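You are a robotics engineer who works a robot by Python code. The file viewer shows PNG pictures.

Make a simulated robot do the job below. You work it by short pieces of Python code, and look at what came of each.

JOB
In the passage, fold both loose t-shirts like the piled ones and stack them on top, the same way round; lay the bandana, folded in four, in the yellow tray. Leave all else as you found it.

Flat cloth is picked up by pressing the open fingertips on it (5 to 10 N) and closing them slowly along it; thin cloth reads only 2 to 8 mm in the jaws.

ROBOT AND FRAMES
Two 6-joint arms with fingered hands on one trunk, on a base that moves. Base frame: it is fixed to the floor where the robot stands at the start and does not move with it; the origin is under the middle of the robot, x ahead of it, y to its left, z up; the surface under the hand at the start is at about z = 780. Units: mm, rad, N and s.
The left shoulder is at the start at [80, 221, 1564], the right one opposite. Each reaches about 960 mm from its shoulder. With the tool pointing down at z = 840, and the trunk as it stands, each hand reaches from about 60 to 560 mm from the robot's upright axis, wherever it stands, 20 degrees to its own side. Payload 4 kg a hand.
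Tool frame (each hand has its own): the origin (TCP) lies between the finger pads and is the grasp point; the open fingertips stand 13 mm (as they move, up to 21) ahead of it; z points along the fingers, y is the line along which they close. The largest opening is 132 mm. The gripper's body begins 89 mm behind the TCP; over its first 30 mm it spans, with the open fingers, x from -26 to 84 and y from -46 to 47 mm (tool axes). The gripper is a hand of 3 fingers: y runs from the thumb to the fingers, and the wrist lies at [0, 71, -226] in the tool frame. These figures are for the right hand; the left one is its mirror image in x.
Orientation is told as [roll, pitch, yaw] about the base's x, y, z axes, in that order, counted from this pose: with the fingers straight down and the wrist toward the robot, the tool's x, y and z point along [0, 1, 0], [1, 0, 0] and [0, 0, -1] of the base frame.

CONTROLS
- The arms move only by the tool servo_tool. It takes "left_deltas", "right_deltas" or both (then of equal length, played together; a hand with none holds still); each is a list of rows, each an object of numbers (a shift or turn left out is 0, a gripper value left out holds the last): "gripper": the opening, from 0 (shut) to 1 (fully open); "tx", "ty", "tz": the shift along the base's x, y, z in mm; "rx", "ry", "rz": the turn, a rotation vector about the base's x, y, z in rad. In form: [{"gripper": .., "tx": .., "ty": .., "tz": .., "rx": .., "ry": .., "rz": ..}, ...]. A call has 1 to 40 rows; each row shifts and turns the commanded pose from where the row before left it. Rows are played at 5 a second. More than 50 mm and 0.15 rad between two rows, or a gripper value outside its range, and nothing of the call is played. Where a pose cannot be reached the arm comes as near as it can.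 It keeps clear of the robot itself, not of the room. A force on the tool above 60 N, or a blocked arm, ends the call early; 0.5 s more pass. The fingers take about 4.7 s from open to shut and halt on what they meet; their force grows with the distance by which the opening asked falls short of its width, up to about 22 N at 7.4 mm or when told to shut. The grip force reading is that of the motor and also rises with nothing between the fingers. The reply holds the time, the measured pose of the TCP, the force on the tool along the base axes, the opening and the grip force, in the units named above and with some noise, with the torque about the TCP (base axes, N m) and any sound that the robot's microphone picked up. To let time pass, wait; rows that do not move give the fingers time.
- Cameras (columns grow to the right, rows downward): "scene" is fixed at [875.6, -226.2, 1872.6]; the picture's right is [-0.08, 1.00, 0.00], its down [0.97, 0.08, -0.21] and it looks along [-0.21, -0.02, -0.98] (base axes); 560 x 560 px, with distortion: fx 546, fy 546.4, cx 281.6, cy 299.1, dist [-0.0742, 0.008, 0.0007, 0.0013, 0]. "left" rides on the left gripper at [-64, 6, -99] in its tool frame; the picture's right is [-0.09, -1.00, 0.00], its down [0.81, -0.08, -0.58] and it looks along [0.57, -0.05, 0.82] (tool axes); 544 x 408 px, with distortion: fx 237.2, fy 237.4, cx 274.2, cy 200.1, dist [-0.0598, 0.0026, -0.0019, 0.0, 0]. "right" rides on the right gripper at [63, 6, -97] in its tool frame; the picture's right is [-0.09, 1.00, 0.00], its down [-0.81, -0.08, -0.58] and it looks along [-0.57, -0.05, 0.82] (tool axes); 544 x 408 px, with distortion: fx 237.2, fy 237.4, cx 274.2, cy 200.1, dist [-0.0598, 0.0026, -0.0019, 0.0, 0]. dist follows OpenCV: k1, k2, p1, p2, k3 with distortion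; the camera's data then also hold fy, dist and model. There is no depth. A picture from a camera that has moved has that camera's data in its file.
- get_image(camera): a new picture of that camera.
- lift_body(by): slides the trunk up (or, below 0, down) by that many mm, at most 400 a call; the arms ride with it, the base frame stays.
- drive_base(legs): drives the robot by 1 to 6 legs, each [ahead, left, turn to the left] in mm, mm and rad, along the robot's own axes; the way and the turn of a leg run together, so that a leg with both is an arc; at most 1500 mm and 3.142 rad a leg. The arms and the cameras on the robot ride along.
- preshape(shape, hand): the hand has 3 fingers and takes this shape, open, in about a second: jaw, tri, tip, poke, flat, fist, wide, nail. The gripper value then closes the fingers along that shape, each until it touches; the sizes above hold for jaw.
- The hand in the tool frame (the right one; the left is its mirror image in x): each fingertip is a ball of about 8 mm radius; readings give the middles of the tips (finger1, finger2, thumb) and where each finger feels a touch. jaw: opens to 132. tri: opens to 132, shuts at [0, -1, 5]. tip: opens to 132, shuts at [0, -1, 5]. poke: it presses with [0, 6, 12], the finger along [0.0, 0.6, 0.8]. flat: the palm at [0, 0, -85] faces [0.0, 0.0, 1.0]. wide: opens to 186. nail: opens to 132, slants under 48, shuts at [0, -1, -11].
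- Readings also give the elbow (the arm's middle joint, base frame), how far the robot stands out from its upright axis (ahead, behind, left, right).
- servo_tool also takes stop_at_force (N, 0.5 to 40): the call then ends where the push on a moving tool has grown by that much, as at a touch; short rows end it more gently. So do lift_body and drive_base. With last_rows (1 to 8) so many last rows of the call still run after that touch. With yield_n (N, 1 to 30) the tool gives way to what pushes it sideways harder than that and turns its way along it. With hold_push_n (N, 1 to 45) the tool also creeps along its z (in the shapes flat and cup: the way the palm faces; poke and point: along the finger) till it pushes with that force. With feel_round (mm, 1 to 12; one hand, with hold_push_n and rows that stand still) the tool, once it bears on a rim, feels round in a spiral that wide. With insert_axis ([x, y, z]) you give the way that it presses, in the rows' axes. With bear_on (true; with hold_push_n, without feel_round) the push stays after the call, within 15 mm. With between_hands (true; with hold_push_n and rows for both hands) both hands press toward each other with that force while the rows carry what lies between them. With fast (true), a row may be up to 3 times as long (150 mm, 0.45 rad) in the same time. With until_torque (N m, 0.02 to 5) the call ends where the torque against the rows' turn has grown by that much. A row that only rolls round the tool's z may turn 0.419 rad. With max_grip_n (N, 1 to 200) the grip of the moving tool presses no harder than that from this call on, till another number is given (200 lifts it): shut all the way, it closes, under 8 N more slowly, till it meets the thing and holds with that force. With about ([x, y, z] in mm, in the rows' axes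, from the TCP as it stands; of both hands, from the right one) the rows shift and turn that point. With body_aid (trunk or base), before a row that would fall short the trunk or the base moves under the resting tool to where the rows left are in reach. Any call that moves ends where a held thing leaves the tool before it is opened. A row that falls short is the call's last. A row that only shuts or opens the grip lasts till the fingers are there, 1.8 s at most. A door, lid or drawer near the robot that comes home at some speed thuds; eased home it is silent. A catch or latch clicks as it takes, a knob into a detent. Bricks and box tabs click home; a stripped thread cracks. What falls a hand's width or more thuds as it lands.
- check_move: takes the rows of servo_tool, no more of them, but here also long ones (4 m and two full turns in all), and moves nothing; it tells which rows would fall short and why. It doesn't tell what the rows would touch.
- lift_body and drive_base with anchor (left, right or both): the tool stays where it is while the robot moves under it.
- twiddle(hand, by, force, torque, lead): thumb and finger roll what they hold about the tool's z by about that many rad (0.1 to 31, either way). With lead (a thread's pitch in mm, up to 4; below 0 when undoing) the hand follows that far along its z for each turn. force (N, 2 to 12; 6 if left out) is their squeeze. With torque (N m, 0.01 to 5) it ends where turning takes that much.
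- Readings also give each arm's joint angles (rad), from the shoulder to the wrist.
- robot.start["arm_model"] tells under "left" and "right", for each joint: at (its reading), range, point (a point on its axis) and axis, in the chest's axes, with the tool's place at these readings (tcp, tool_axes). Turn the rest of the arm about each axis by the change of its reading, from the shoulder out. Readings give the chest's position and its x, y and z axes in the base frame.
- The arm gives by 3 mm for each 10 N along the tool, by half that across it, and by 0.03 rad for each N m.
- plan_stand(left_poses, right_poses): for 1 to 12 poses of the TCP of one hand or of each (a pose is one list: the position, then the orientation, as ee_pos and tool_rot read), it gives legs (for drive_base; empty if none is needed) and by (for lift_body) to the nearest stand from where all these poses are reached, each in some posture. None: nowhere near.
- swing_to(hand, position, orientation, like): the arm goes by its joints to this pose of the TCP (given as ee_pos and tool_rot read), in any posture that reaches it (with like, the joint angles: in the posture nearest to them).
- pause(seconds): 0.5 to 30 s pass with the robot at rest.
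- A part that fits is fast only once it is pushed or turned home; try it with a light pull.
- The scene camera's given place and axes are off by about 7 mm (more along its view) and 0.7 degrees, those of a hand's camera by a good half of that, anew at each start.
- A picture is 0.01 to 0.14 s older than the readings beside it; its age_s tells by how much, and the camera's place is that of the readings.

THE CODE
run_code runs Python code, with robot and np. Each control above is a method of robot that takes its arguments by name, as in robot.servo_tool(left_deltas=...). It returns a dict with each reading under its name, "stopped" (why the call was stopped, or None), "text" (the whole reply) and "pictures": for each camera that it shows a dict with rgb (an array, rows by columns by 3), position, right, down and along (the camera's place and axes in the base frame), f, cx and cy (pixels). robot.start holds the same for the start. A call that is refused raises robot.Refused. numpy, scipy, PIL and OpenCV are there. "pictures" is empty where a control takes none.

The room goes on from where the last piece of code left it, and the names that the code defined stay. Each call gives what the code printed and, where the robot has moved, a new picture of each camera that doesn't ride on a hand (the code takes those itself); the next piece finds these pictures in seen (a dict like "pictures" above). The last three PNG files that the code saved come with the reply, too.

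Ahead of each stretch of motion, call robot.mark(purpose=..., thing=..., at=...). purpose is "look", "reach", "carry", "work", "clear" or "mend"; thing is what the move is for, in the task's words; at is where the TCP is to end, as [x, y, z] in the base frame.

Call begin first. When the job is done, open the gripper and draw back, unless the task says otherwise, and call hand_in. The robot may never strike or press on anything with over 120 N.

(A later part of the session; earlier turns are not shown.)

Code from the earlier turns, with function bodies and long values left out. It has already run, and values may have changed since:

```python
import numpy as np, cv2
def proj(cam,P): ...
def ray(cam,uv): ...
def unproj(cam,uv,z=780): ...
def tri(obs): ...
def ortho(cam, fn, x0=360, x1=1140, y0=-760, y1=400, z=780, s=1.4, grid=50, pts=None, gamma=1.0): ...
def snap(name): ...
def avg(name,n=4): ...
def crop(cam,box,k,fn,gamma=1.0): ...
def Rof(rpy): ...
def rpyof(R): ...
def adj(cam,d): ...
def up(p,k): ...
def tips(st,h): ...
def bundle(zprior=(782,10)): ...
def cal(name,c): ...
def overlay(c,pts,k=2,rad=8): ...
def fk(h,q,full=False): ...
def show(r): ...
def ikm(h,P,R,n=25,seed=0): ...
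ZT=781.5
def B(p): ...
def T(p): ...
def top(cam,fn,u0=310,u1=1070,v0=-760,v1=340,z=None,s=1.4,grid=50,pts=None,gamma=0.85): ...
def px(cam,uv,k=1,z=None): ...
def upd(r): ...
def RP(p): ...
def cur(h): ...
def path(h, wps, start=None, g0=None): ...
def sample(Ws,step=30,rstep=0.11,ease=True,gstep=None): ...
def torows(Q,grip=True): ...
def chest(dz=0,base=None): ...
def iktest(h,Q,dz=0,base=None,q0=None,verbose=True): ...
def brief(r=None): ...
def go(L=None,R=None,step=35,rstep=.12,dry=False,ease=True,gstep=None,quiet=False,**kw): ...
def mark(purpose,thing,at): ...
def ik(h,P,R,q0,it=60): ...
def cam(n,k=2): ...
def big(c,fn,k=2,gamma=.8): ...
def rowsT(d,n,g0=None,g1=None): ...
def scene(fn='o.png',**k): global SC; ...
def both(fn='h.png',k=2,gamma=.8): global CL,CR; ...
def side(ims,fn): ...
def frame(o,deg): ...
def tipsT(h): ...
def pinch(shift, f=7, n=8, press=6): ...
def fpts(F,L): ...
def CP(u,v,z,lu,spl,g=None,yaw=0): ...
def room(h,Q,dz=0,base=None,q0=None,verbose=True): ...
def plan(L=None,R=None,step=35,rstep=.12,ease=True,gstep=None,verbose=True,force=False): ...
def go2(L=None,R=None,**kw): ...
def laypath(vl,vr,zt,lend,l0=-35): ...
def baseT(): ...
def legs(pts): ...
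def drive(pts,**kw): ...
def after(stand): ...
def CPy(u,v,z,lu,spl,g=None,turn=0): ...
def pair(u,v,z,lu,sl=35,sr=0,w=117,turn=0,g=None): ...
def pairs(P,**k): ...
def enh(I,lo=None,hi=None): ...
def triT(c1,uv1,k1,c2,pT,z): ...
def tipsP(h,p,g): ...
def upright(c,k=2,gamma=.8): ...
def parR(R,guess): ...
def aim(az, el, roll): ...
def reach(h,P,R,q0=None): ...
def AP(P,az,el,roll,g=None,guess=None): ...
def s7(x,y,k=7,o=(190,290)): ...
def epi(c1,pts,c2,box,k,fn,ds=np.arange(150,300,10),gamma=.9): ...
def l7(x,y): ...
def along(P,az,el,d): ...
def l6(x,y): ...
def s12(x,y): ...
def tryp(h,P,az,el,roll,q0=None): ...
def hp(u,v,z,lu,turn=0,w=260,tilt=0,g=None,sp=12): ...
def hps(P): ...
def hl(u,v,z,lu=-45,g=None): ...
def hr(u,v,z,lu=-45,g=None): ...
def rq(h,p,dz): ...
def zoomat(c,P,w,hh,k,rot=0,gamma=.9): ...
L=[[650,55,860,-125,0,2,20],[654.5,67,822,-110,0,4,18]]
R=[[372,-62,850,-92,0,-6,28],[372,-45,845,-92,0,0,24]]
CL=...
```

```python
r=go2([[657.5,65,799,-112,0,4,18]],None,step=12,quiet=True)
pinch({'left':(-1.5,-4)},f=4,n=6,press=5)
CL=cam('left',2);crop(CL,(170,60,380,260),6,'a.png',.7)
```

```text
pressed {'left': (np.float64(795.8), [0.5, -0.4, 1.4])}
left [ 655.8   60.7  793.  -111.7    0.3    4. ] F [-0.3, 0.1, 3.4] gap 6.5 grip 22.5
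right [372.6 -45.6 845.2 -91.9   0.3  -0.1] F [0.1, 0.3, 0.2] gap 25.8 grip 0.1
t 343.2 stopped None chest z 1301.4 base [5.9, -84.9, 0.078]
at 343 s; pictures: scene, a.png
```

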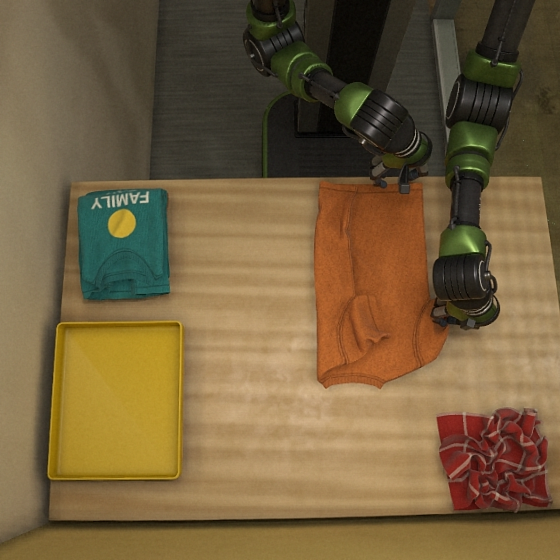

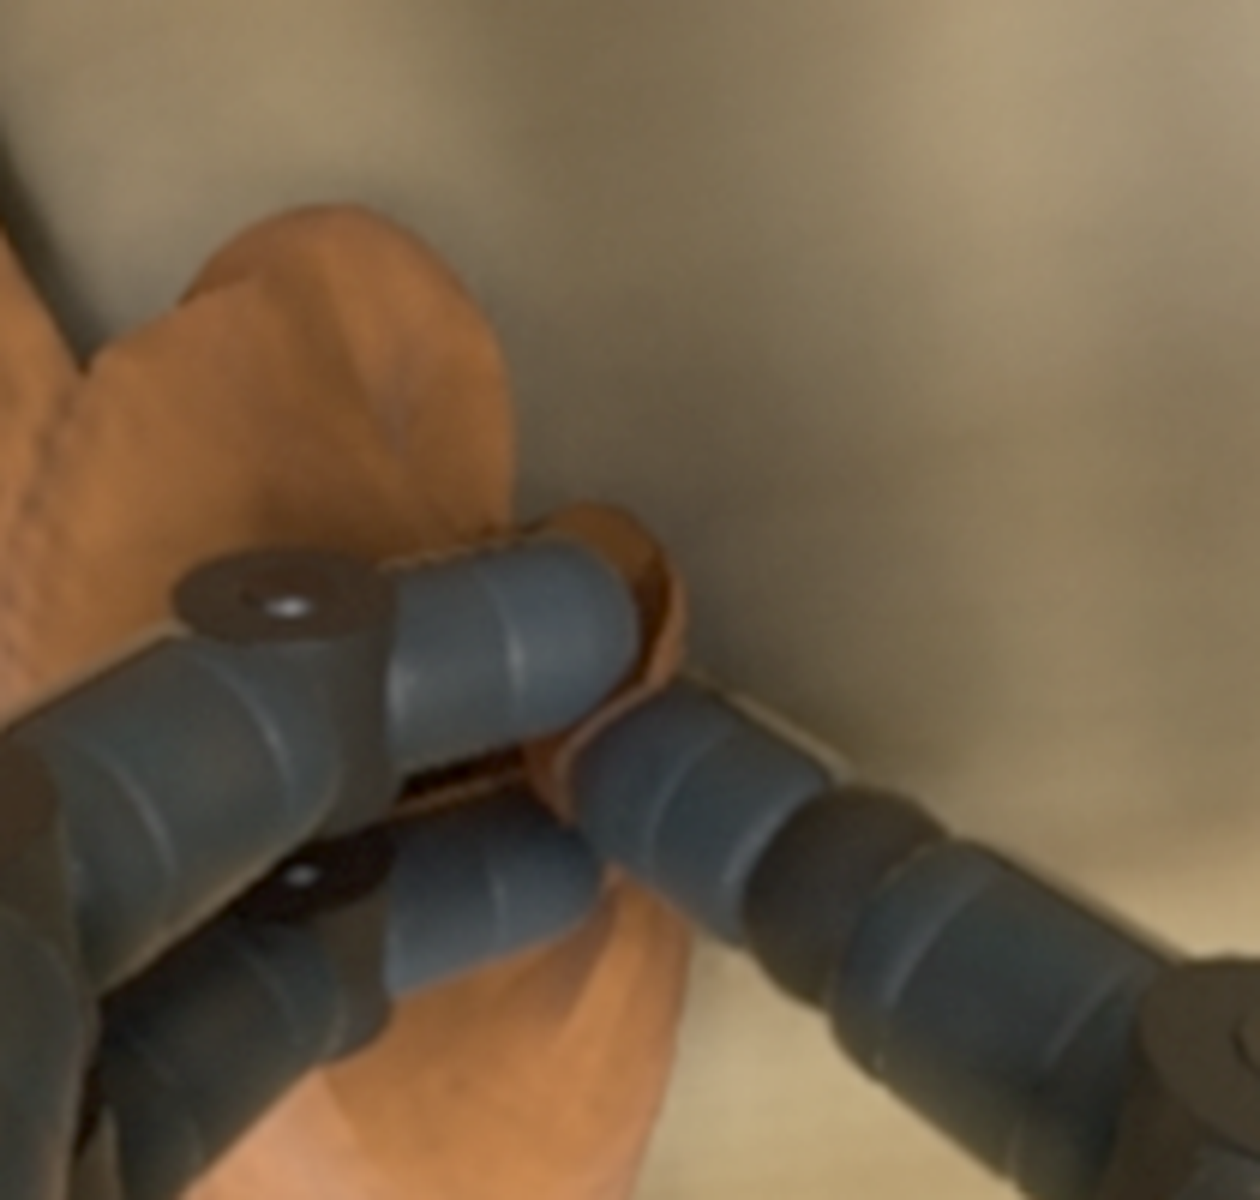

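```python
L=[[670,76,818,-112,0,4,None],[686,84,832,-112,0,6,None],[687,84,834,-112,0,6,None]];R=[[372,-20,835,-92,0,0,24],[372,1,818,-92,0,0,24],[372,3,799,-92,0,0,24]]
if plan(L,R,step=14):
    mark('reach','orange t-shirt left hem corner',R[-1])
    r=go2(L,R,step=14)
    both('h.png');scene('o.png',u0=300,u1=850,v0=-300,v1=250,s=2)
```

```text
8 rows every row is in reach
left OK bad [] elbow v 86..96 u 296..324 z>996 | wrist v 11..42 u 631..660 z>1023 | cam v>92 | j3>1.20 j5<1.63 j6<1.87
right OK bad [] elbow v -286..-274 u 110..119 z>925 | wrist v -117..-68 u 370..371 z>1025 | cam v>-54 | j3>1.94 j5<1.66 j6<2.40
left [ 686.9   83.8  832.9 -112.2    0.1    6. ] F [-0.5, -0.9, -0.2] gap 6.5 grip 21.7
right [371.4   2.9 798.7 -91.9  -0.1   0.4] F [0.4, 0.7, -0.1] gap 25.8 grip 0.1
t 345.4 stopped None chest z 1301.4 base [5.9, -84.9, 0.078]
  > left joints allow a turn about the tool's z of: [1.047, -0.873]
  > right joints allow a turn about the tool's z of: [0.524, -0.873]
  > stops so far: 1
at 345 s; pictures: scene, h.png, o.png
```

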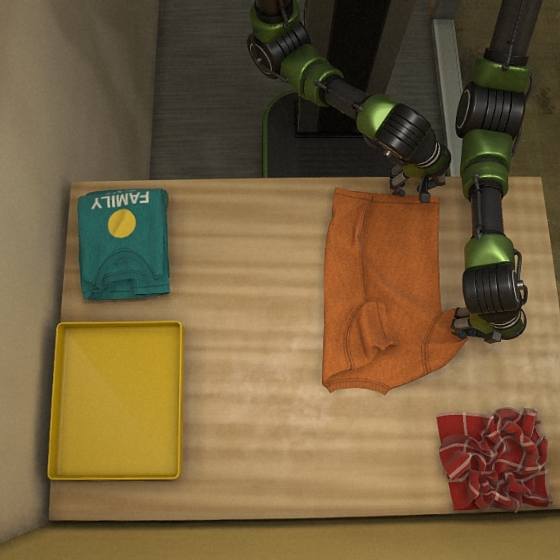

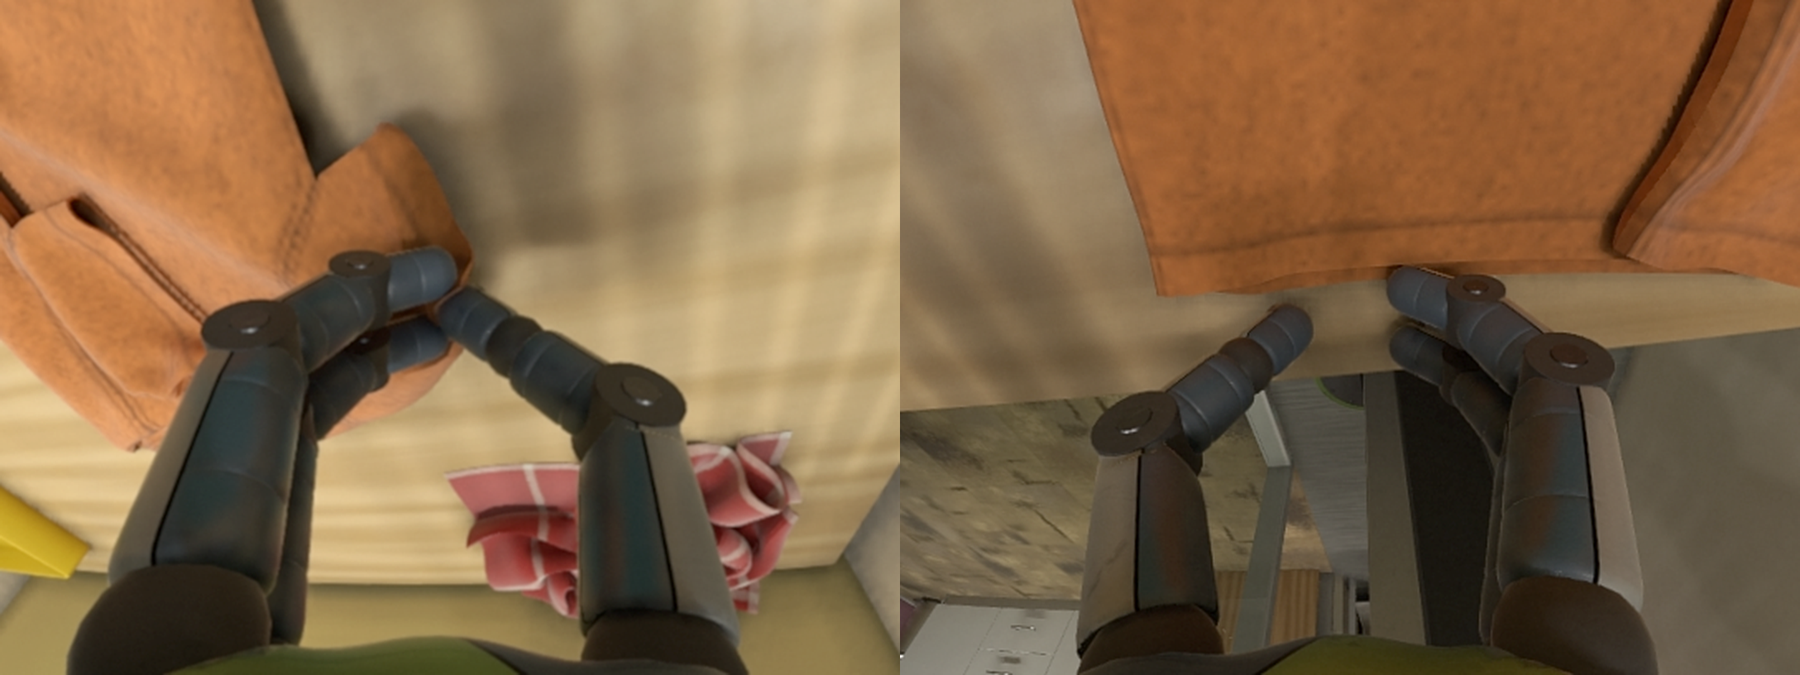

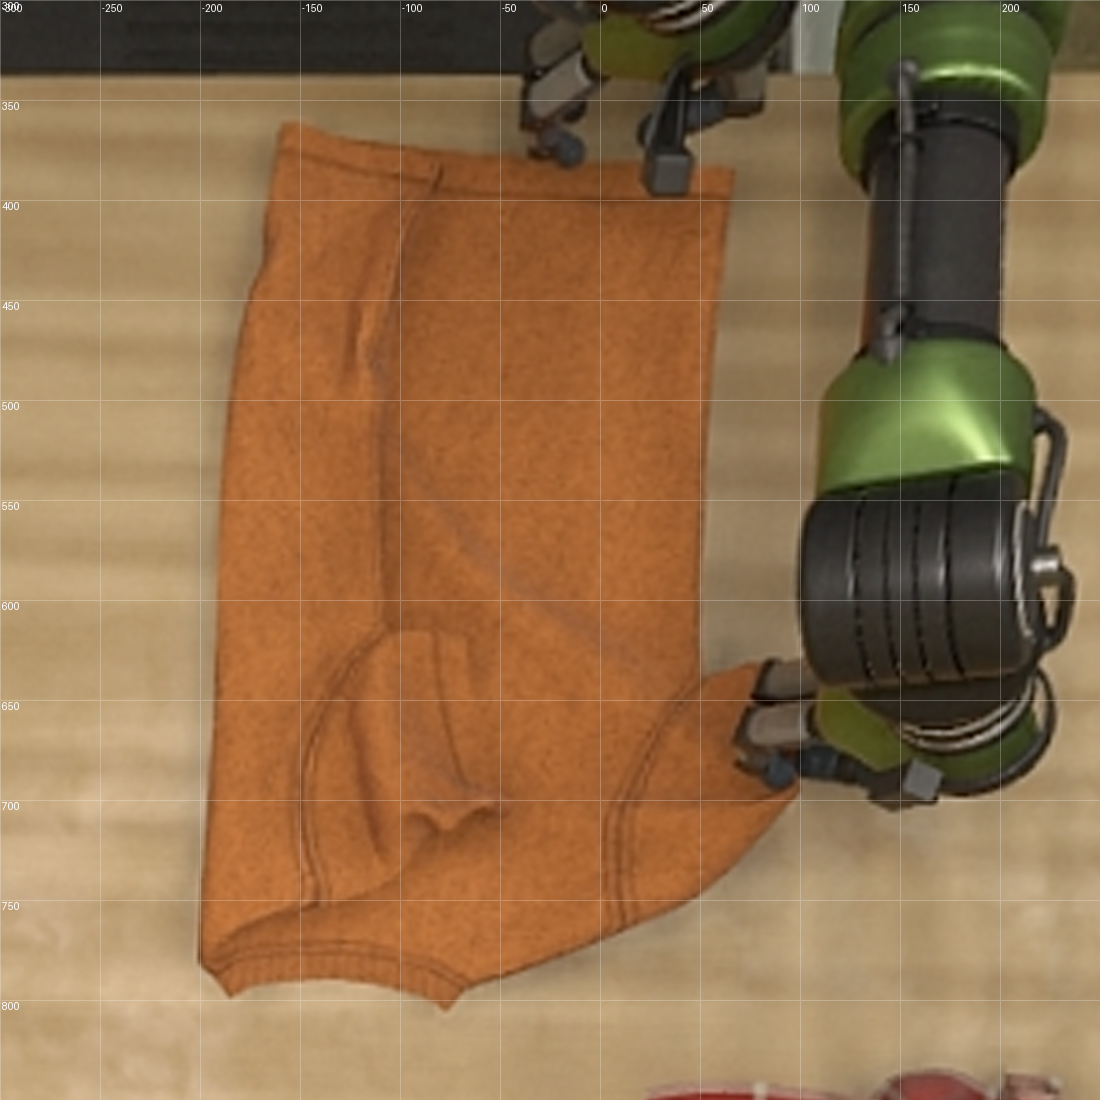

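```python
F=frame((375,-93),-5)
print(F.inv(cur('left')),F.inv([384,67]),F(20,134))
for lv in(14,20,26):
    L=[F(298,200,838,-107,0,(6+lv)/2),F(300,196,843,-107,0,lv),F(300,196,844,-107,0,lv)];R=[[380,12,818,-92,0,0,24],F(18,132,816,-90,0,0,24),F(20,134,799,-90,0,0,24)]
    if plan(L,R,step=14): break
else: raise RuntimeError
mark('reach','orange t-shirt left hem corner',R[-1])
r=go2(L,R,step=14)
CR=cam('right',2);top(CR,'c.png',u0=350,u1=480,v0=-30,v1=110,z=ZT+4,s=7,grid=20);print(tipsT('right'))
```

```text
[295.272 203.344] [ -4.979 160.176] [np.float64(406.60276349002106), np.float64(38.746974689340746), None, None, None, None, None]
8 rows every row is in reach
left OK bad [] elbow v 96..106 u 324..332 z>1016 | wrist v 42..67 u 661..669 z>1064 | cam v>119 | j3>1.20 j5<1.64 j6<1.89
right OK bad [] elbow v -276..-245 u 115..150 z>926 | wrist v -66..-32 u 369..401 z>1025 | cam v>-5 | j3>1.80 j5<1.52 j6<2.44
left [ 691.2   76.3  843.8 -111.9    0.9   14. ] F [-0.1, -0.7, 0.2] gap 6.5 grip 21.6
right [407.   38.5 799.4 -95.    0.2  -0. ] F [0.9, 0.4, 0.1] gap 25.8 grip 0.0
t 347.4 stopped None chest z 1301.4 base [5.9, -84.9, 0.078]
  > left joints allow a turn about the tool's z of: [1.047, -0.698]
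  > right joints allow a turn about the tool's z of: [0.524, -0.873]
  > stops so far: 1
[[416.836  17.232 794.565]
 [392.871  19.842 794.037]
 [409.124  60.776 795.499]]
at 347 s; pictures: scene, c.png
```

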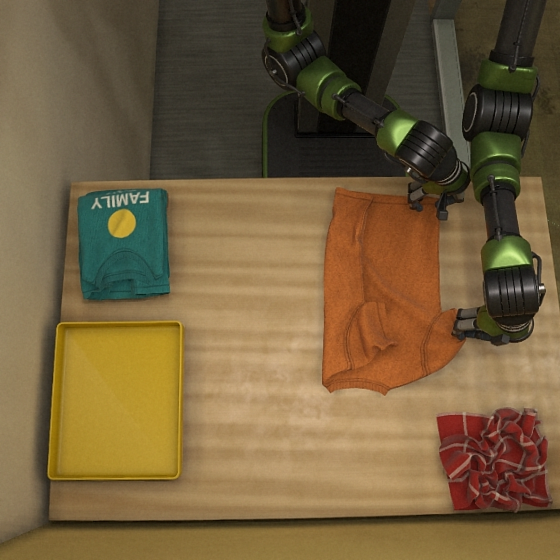

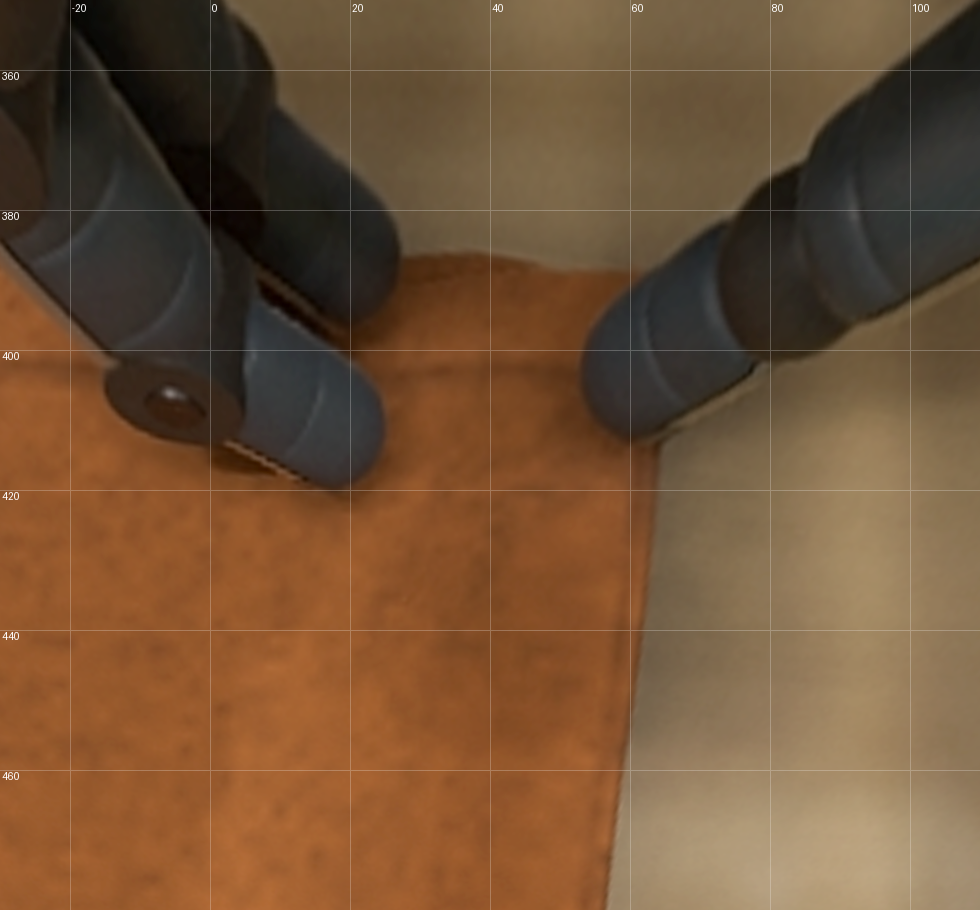

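```python
pinch({'right':(-1.5,-17)})
print(F.inv(cur('right')))
L=[F(300,182,864,-105,0,14),F(301,150,888,-102,0,14),F(302,112,900,-100,0,14)];R=[F(20,113,808,-90,0,0),F(20,102,821,-90,0,0),F(19,84,818,-90,0,0)]
L2=[F(302,110,900,-100,0,14),F(302,108,900,-100,0,14),F(302,104,900,-100,0,14),F(302,100,900,-100,0,14),F(303,85,898,-100,0,12),F(304,45,884,-100,0,8),F(305,8,848,-100,0,3),F(305,-6,822,-100,0,0)]
R2=[F(19,85,819,-90,0,4,20),F(19,88,814,-90,0,14,36),F(19,55,812,-90,0,14,36),F(19,14,812,-90,0,14,36),F(19,0,850,-90,0,10,40),F(10,-70,870,-90,0,3,50),F(5,-130,870,-90,0,0,60),F(5,-150,870,-90,0,0,70)]
plan(L,R,step=16);plan(L+L2,R+R2,step=16)
```

```text
pressed {'right': (np.float64(796.0), [-0.4, -0.3, 7.4])}
left [ 690.9   76.4  843.8 -111.9    0.9   14. ] F [0.0, -1.1, 0.0] gap 6.5 grip 22.5
right [406.   23.  793.  -95.    0.1  -0.3] F [0.3, 3.4, 7.4] gap 11.6 grip 22.0
t 351.0 stopped None chest z 1301.4 base [5.9, -84.9, 0.078]
[ 20.82  118.265]
9 rows every row is in reach
left OK bad [] elbow v 64..106 u 331..350 z>1022 | wrist v -20..67 u 668..672 z>1079 | cam v>31 | j3>1.20 j5<1.86 j6<1.89
right OK bad [] elbow v -269..-256 u 131..141 z>928 | wrist v -81..-49 u 395..400 z>1018 | cam v>-24 | j3>1.82 j5<1.53 j6<2.41
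33 rows right hand would fall short: row 13 (row 13: the arm would meet the other arm; short by 2.0 mm and 0.087 rad; another posture of the arm reaches the last pose; with body_aid the robot looks for a place from which the rows are in reach)
left OK bad [] elbow v -28..106 u 331..367 z>1022 | wrist v -194..67 u 660..672 z>1048 | cam v>-111 | j3>0.49 j5<1.86 j6<1.89
right OK bad [] elbow v -308..-237 u 63..156 z>923 | wrist v -313..-22 u 361..400 z>1018 | cam v>-256 | j3>1.82 j5<2.01 j6<2.47
at 351 s; pictures: scene
```

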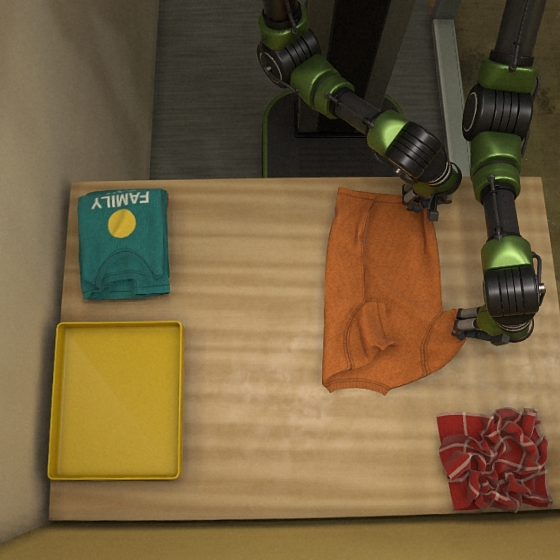

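```python
mark('work','orange t-shirt left side',F(305,-6,822))
L=[F(300,182,864,-105,0,16),F(301,150,888,-102,0,18),F(302,120,899,-100,0,20)];R=[F(20,113,808,-90,0,0),F(20,102,821,-90,0,0),F(19,85,818,-90,0,0)]
r=go2(L,R,step=16)
both('h.png');scene('o.png',u0=300,u1=850,v0=-300,v1=250,s=2)
```

```text
left [ 686.9   -0.6  899.4 -104.9    1.8   19.8] F [-0.2, 0.2, -0.2] gap 6.5 grip 22.0
right [401.2 -11.  814.6 -94.9   0.1  -0.1] F [0.4, 1.3, -0.3] gap 10.5 grip 22.5
t 353.3 stopped None chest z 1301.4 base [5.9, -84.9, 0.078]
  > left joints allow a turn about the tool's z of: [1.396, -0.175]
  > right joints allow a turn about the tool's z of: [0.524, -0.873]
  > stops so far: 1
at 353 s; pictures: scene, h.png, o.png
```

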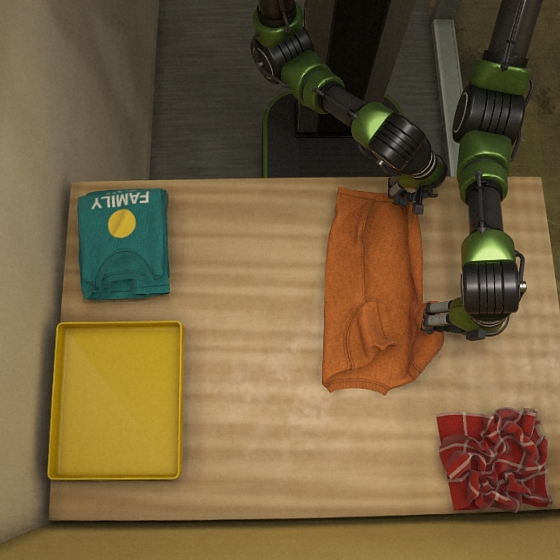

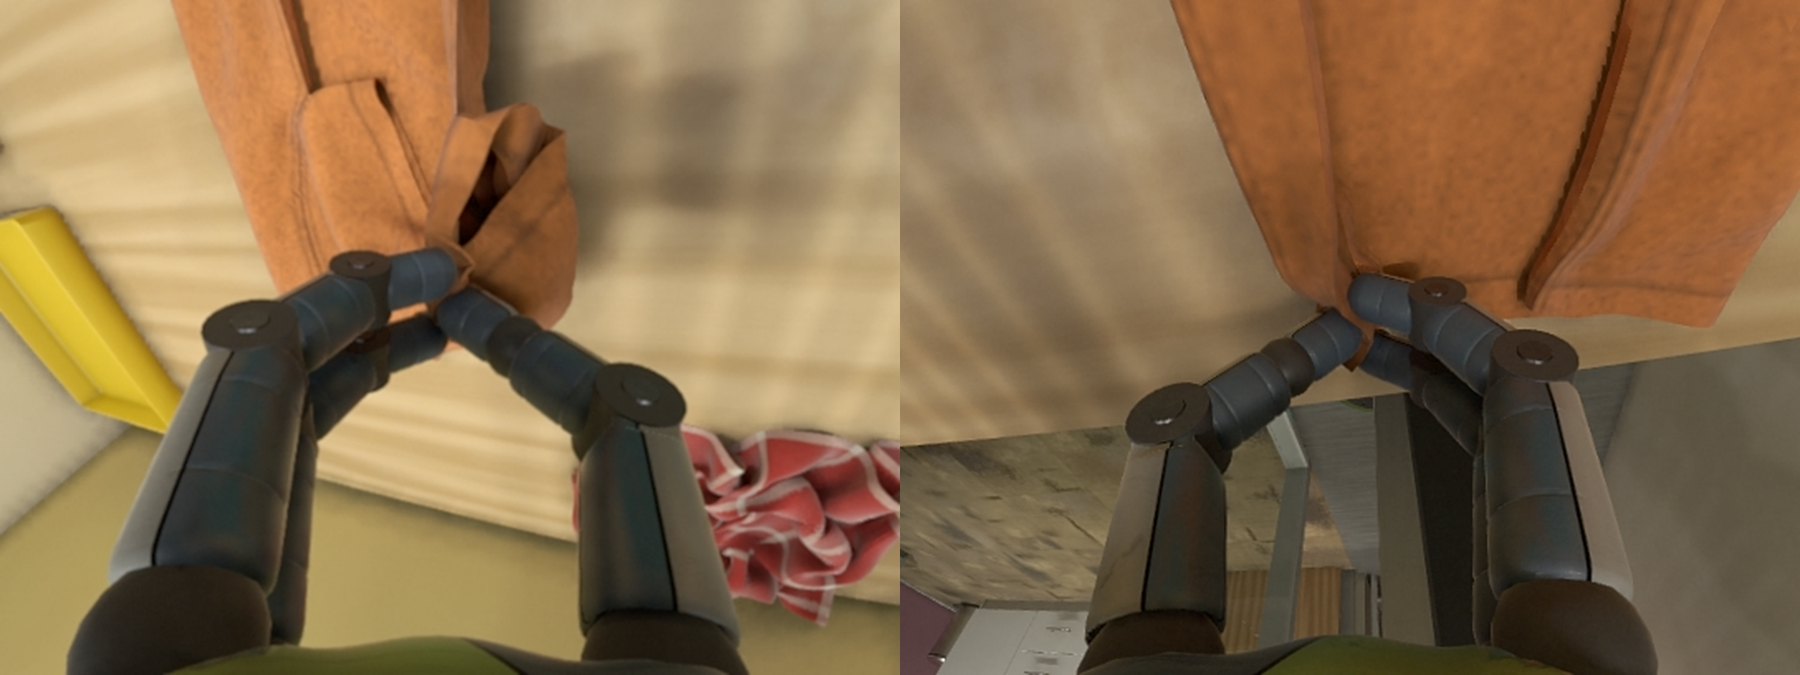

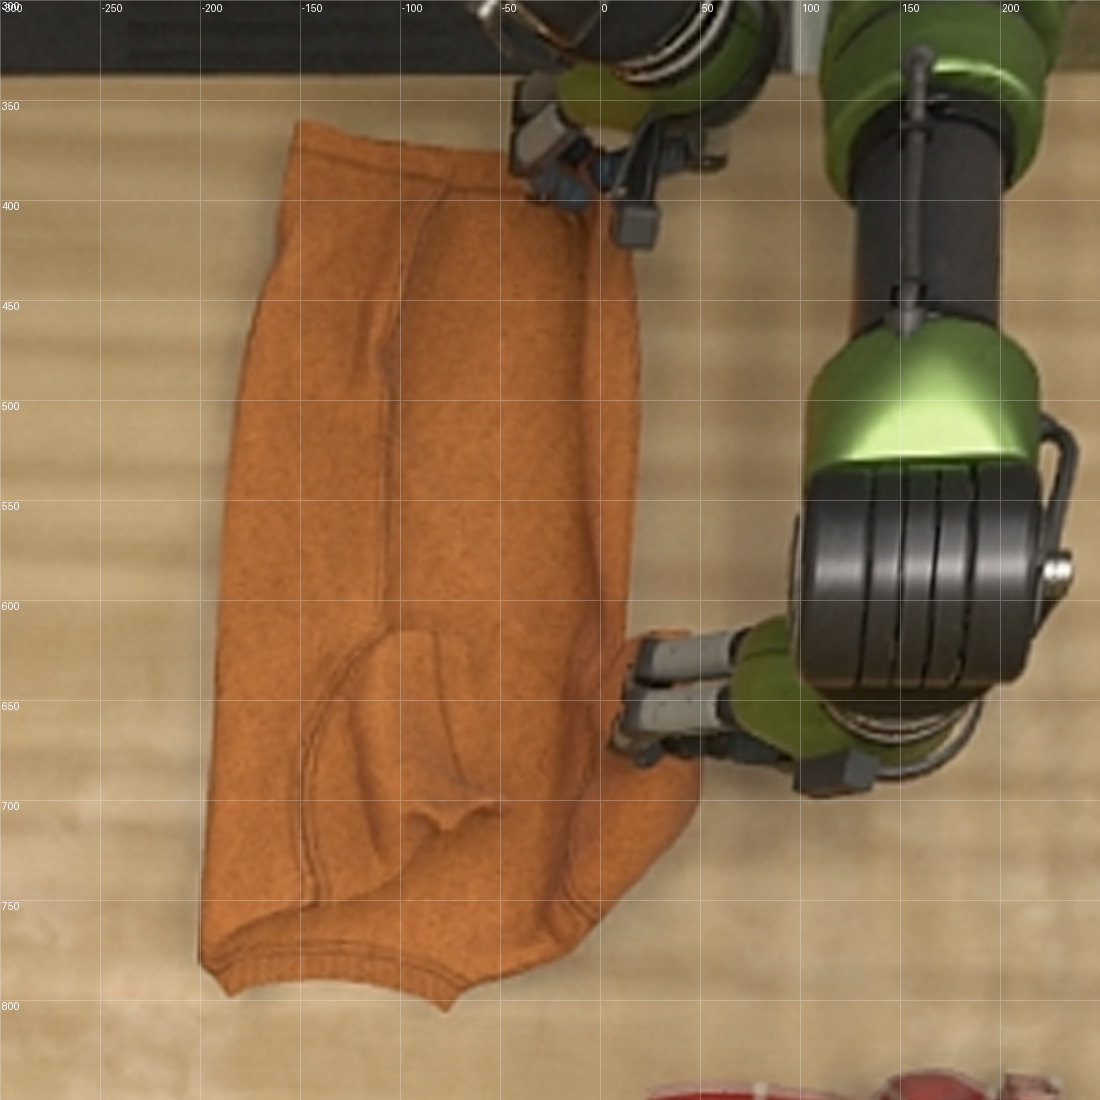

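```python
L2=[F(302,120,899,-100,0,20),F(302,119,899,-100,0,20),F(302,114,900,-100,0,19),F(302,104,901,-100,0,17),F(303,88,900,-100,0,14),F(305,48,887,-100,0,9),F(307,10,850,-102,0,4),F(308,-5,822,-104,0,0)]
R2=[F(19,86,818,-90,0,4,20),F(19,88,814,-90,0,13,36),F(19,55,812,-90,0,13,36),F(19,18,812,-90,0,13,36),F(19,6,850,-90,0,8,38),F(10,-65,870,-90,0,0,44),F(0,-125,870,-92,-3,-6,50),F(-5,-150,870,-92,-6,-8,52)]
if plan(L2,R2,step=16):
    r=go2(L2,R2,step=16)
    both('h.png');scene('o.png',u0=300,u1=850,v0=-300,v1=250,s=2)
```

```text
26 rows right hand would fall short: row 7 (row 7: the arm would meet the other arm; short by 2.0 mm and 0.052 rad; another posture of the arm reaches the last pose; with body_aid the robot looks for a place from which the rows are in reach)
left OK bad [] elbow v -26..79 u 350..364 z>1044 | wrist v -192..13 u 658..676 z>1048 | cam v>-104 | j3>0.54 j5<1.87 j6<1.73
right OK bad [] elbow v -309..-240 u 18..155 z>922 | wrist v -341..-27 u 323..400 z>1040 | cam v>-271 | j3>1.84 j5<1.89 j6<2.46
at 353 s; pictures: scene
```

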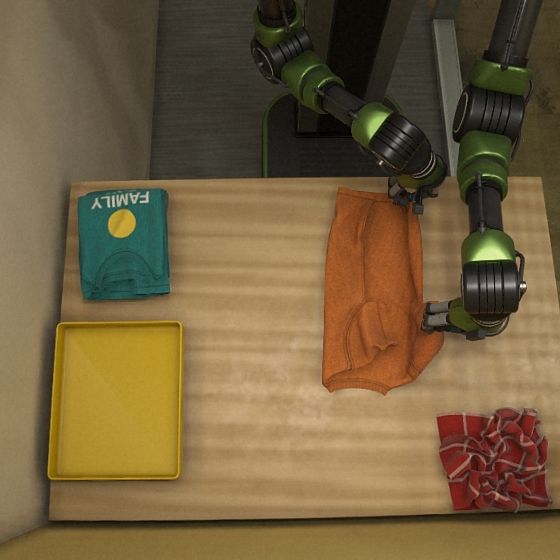

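```python
L2[0]=F(302,121,899,-100,0,23);L2[1]=F(302,121,899,-100,0,24);L2[2]=F(302,116,900,-100,0,22)
R2[0]=F(19,86,817,-90,0,3,20);R2[1]=F(19,87,810.5,-90,0,8,36);R2[2]=F(19,55,811,-90,0,12,36)
if plan(L2,R2,step=16):
    r=go2(L2,R2,step=16)
    both('h.png');scene('o.png',u0=300,u1=850,v0=-300,v1=250,s=2)
```

```text
26 rows every row is in reach
left OK bad [] elbow v -26..87 u 350..364 z>1042 | wrist v -192..30 u 658..677 z>1048 | cam v>-104 | j3>0.54 j5<1.87 j6<1.73
right OK bad [] elbow v -309..-251 u 18..146 z>922 | wrist v -341..-46 u 323..398 z>1040 | cam v>-271 | j3>1.88 j5<1.89 j6<2.43
left [ 680.5 -125.1  821.1 -109.1   -0.     0. ] F [-0.2, -0.4, 1.0] gap 6.5 grip 22.2
right [ 356.4 -242.3  869.8  -97.    -6.9   -7.4] F [0.3, 0.8, 0.1] gap 50.3 grip 0.1
t 359.0 stopped None chest z 1301.4 base [5.9, -84.9, 0.078]
  > left joints allow a turn about the tool's z of: [1.396, -0.175]
  > right joints allow a turn about the tool's z of: [1.047, -0.175]
  > stops so far: 1
at 359 s; pictures: scene, h.png, o.png
```

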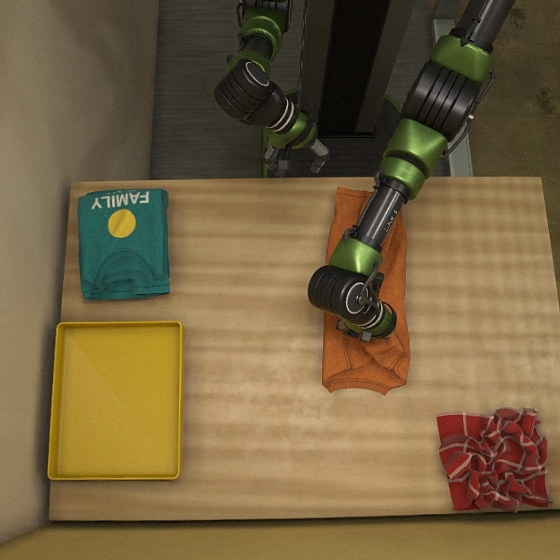

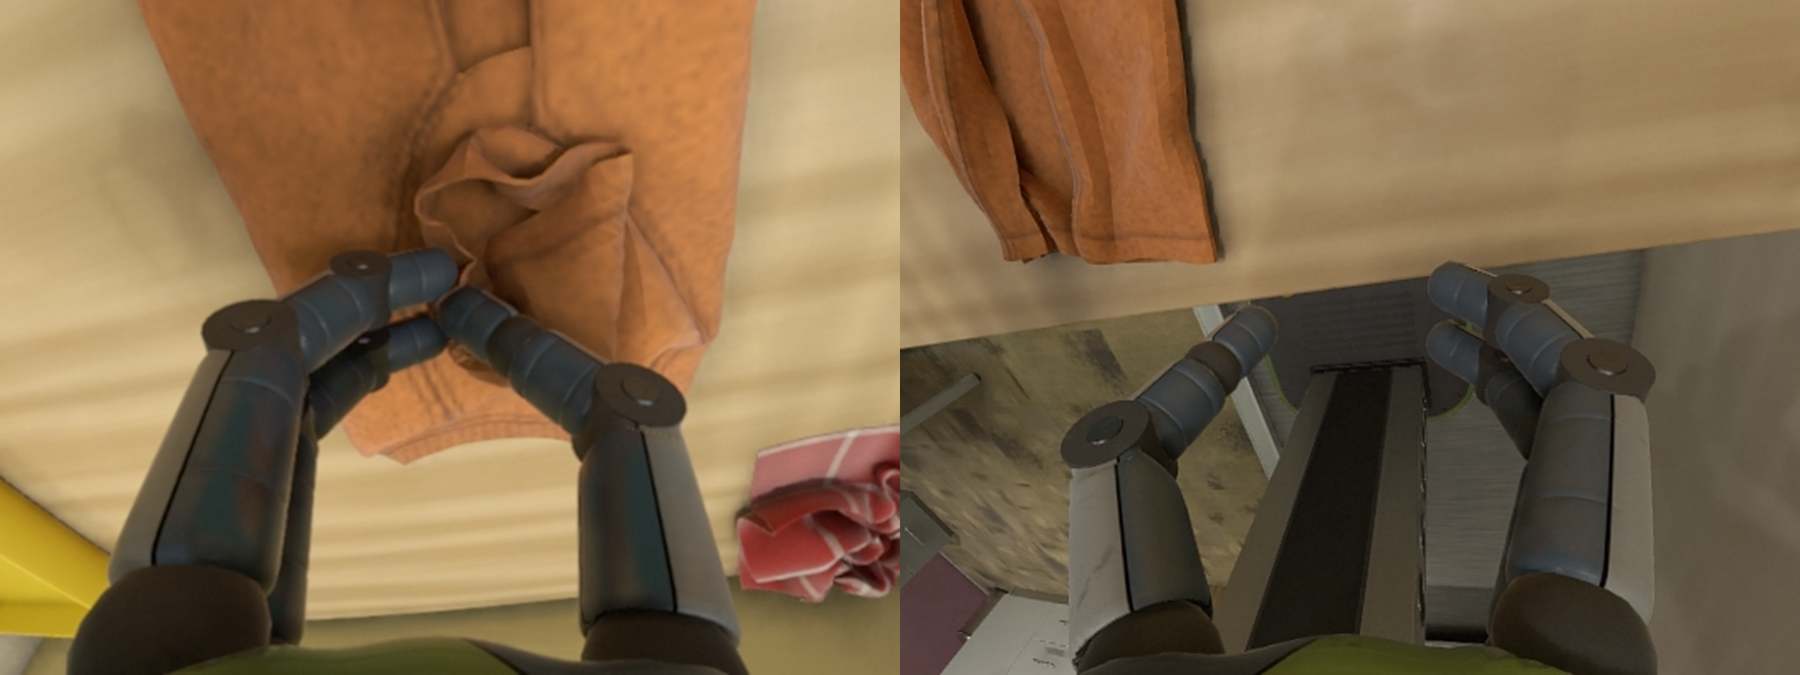

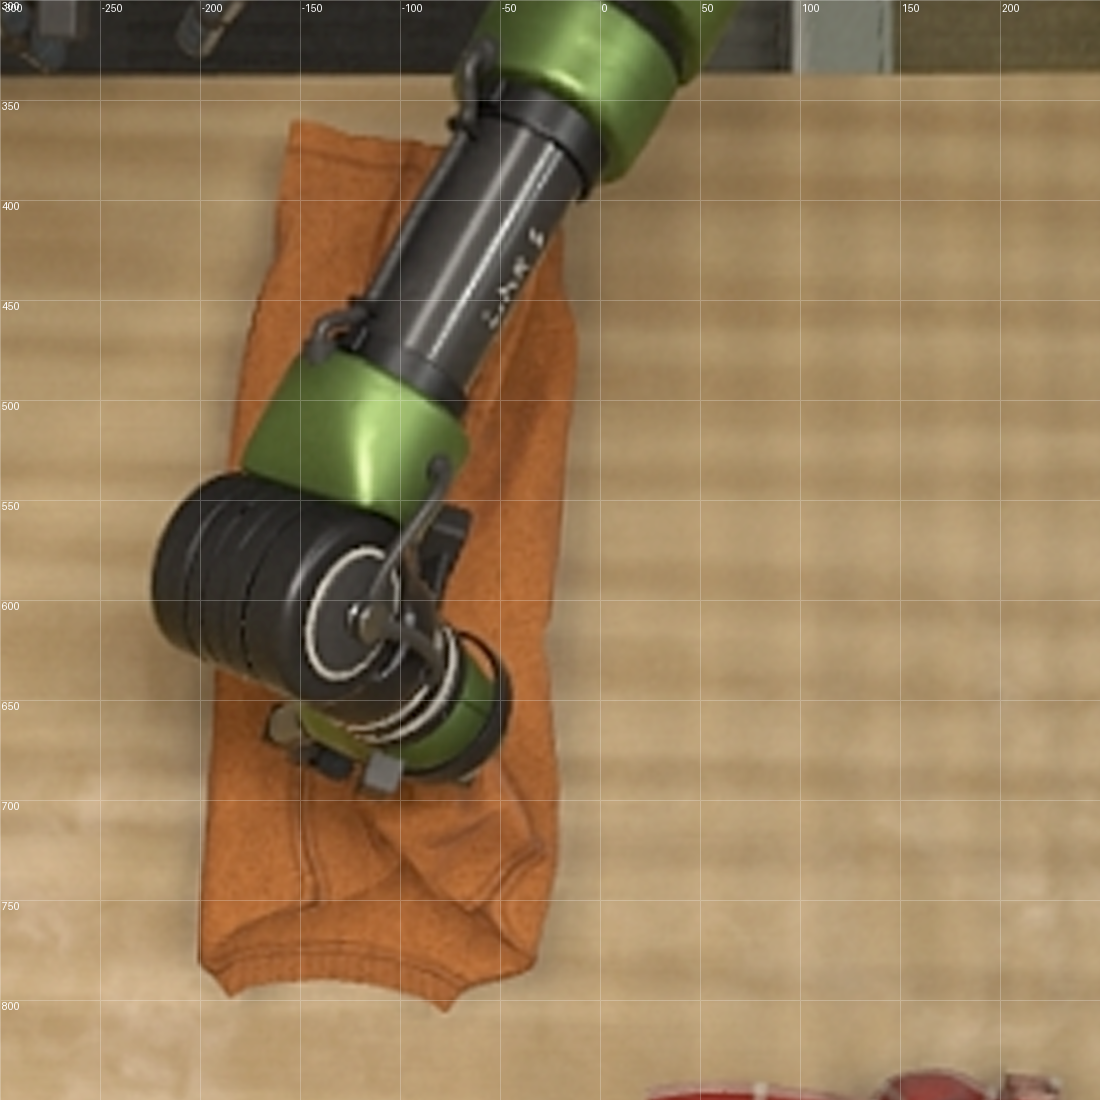

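```python
CL=cam('left',3);CR=cam('right',3);SC=cam('scene',3)
crop(CL,(190,20,470,300),5,'a.png',.9)
crop(CR,(0,0,220,190),7,'b.png',.9)
top(SC,'c.png',u0=640,u1=820,v0=-210,v1=0,z=ZT+10,s=6,grid=20)
```

```text
at 359 s; pictures: a.png, b.png, c.png
```

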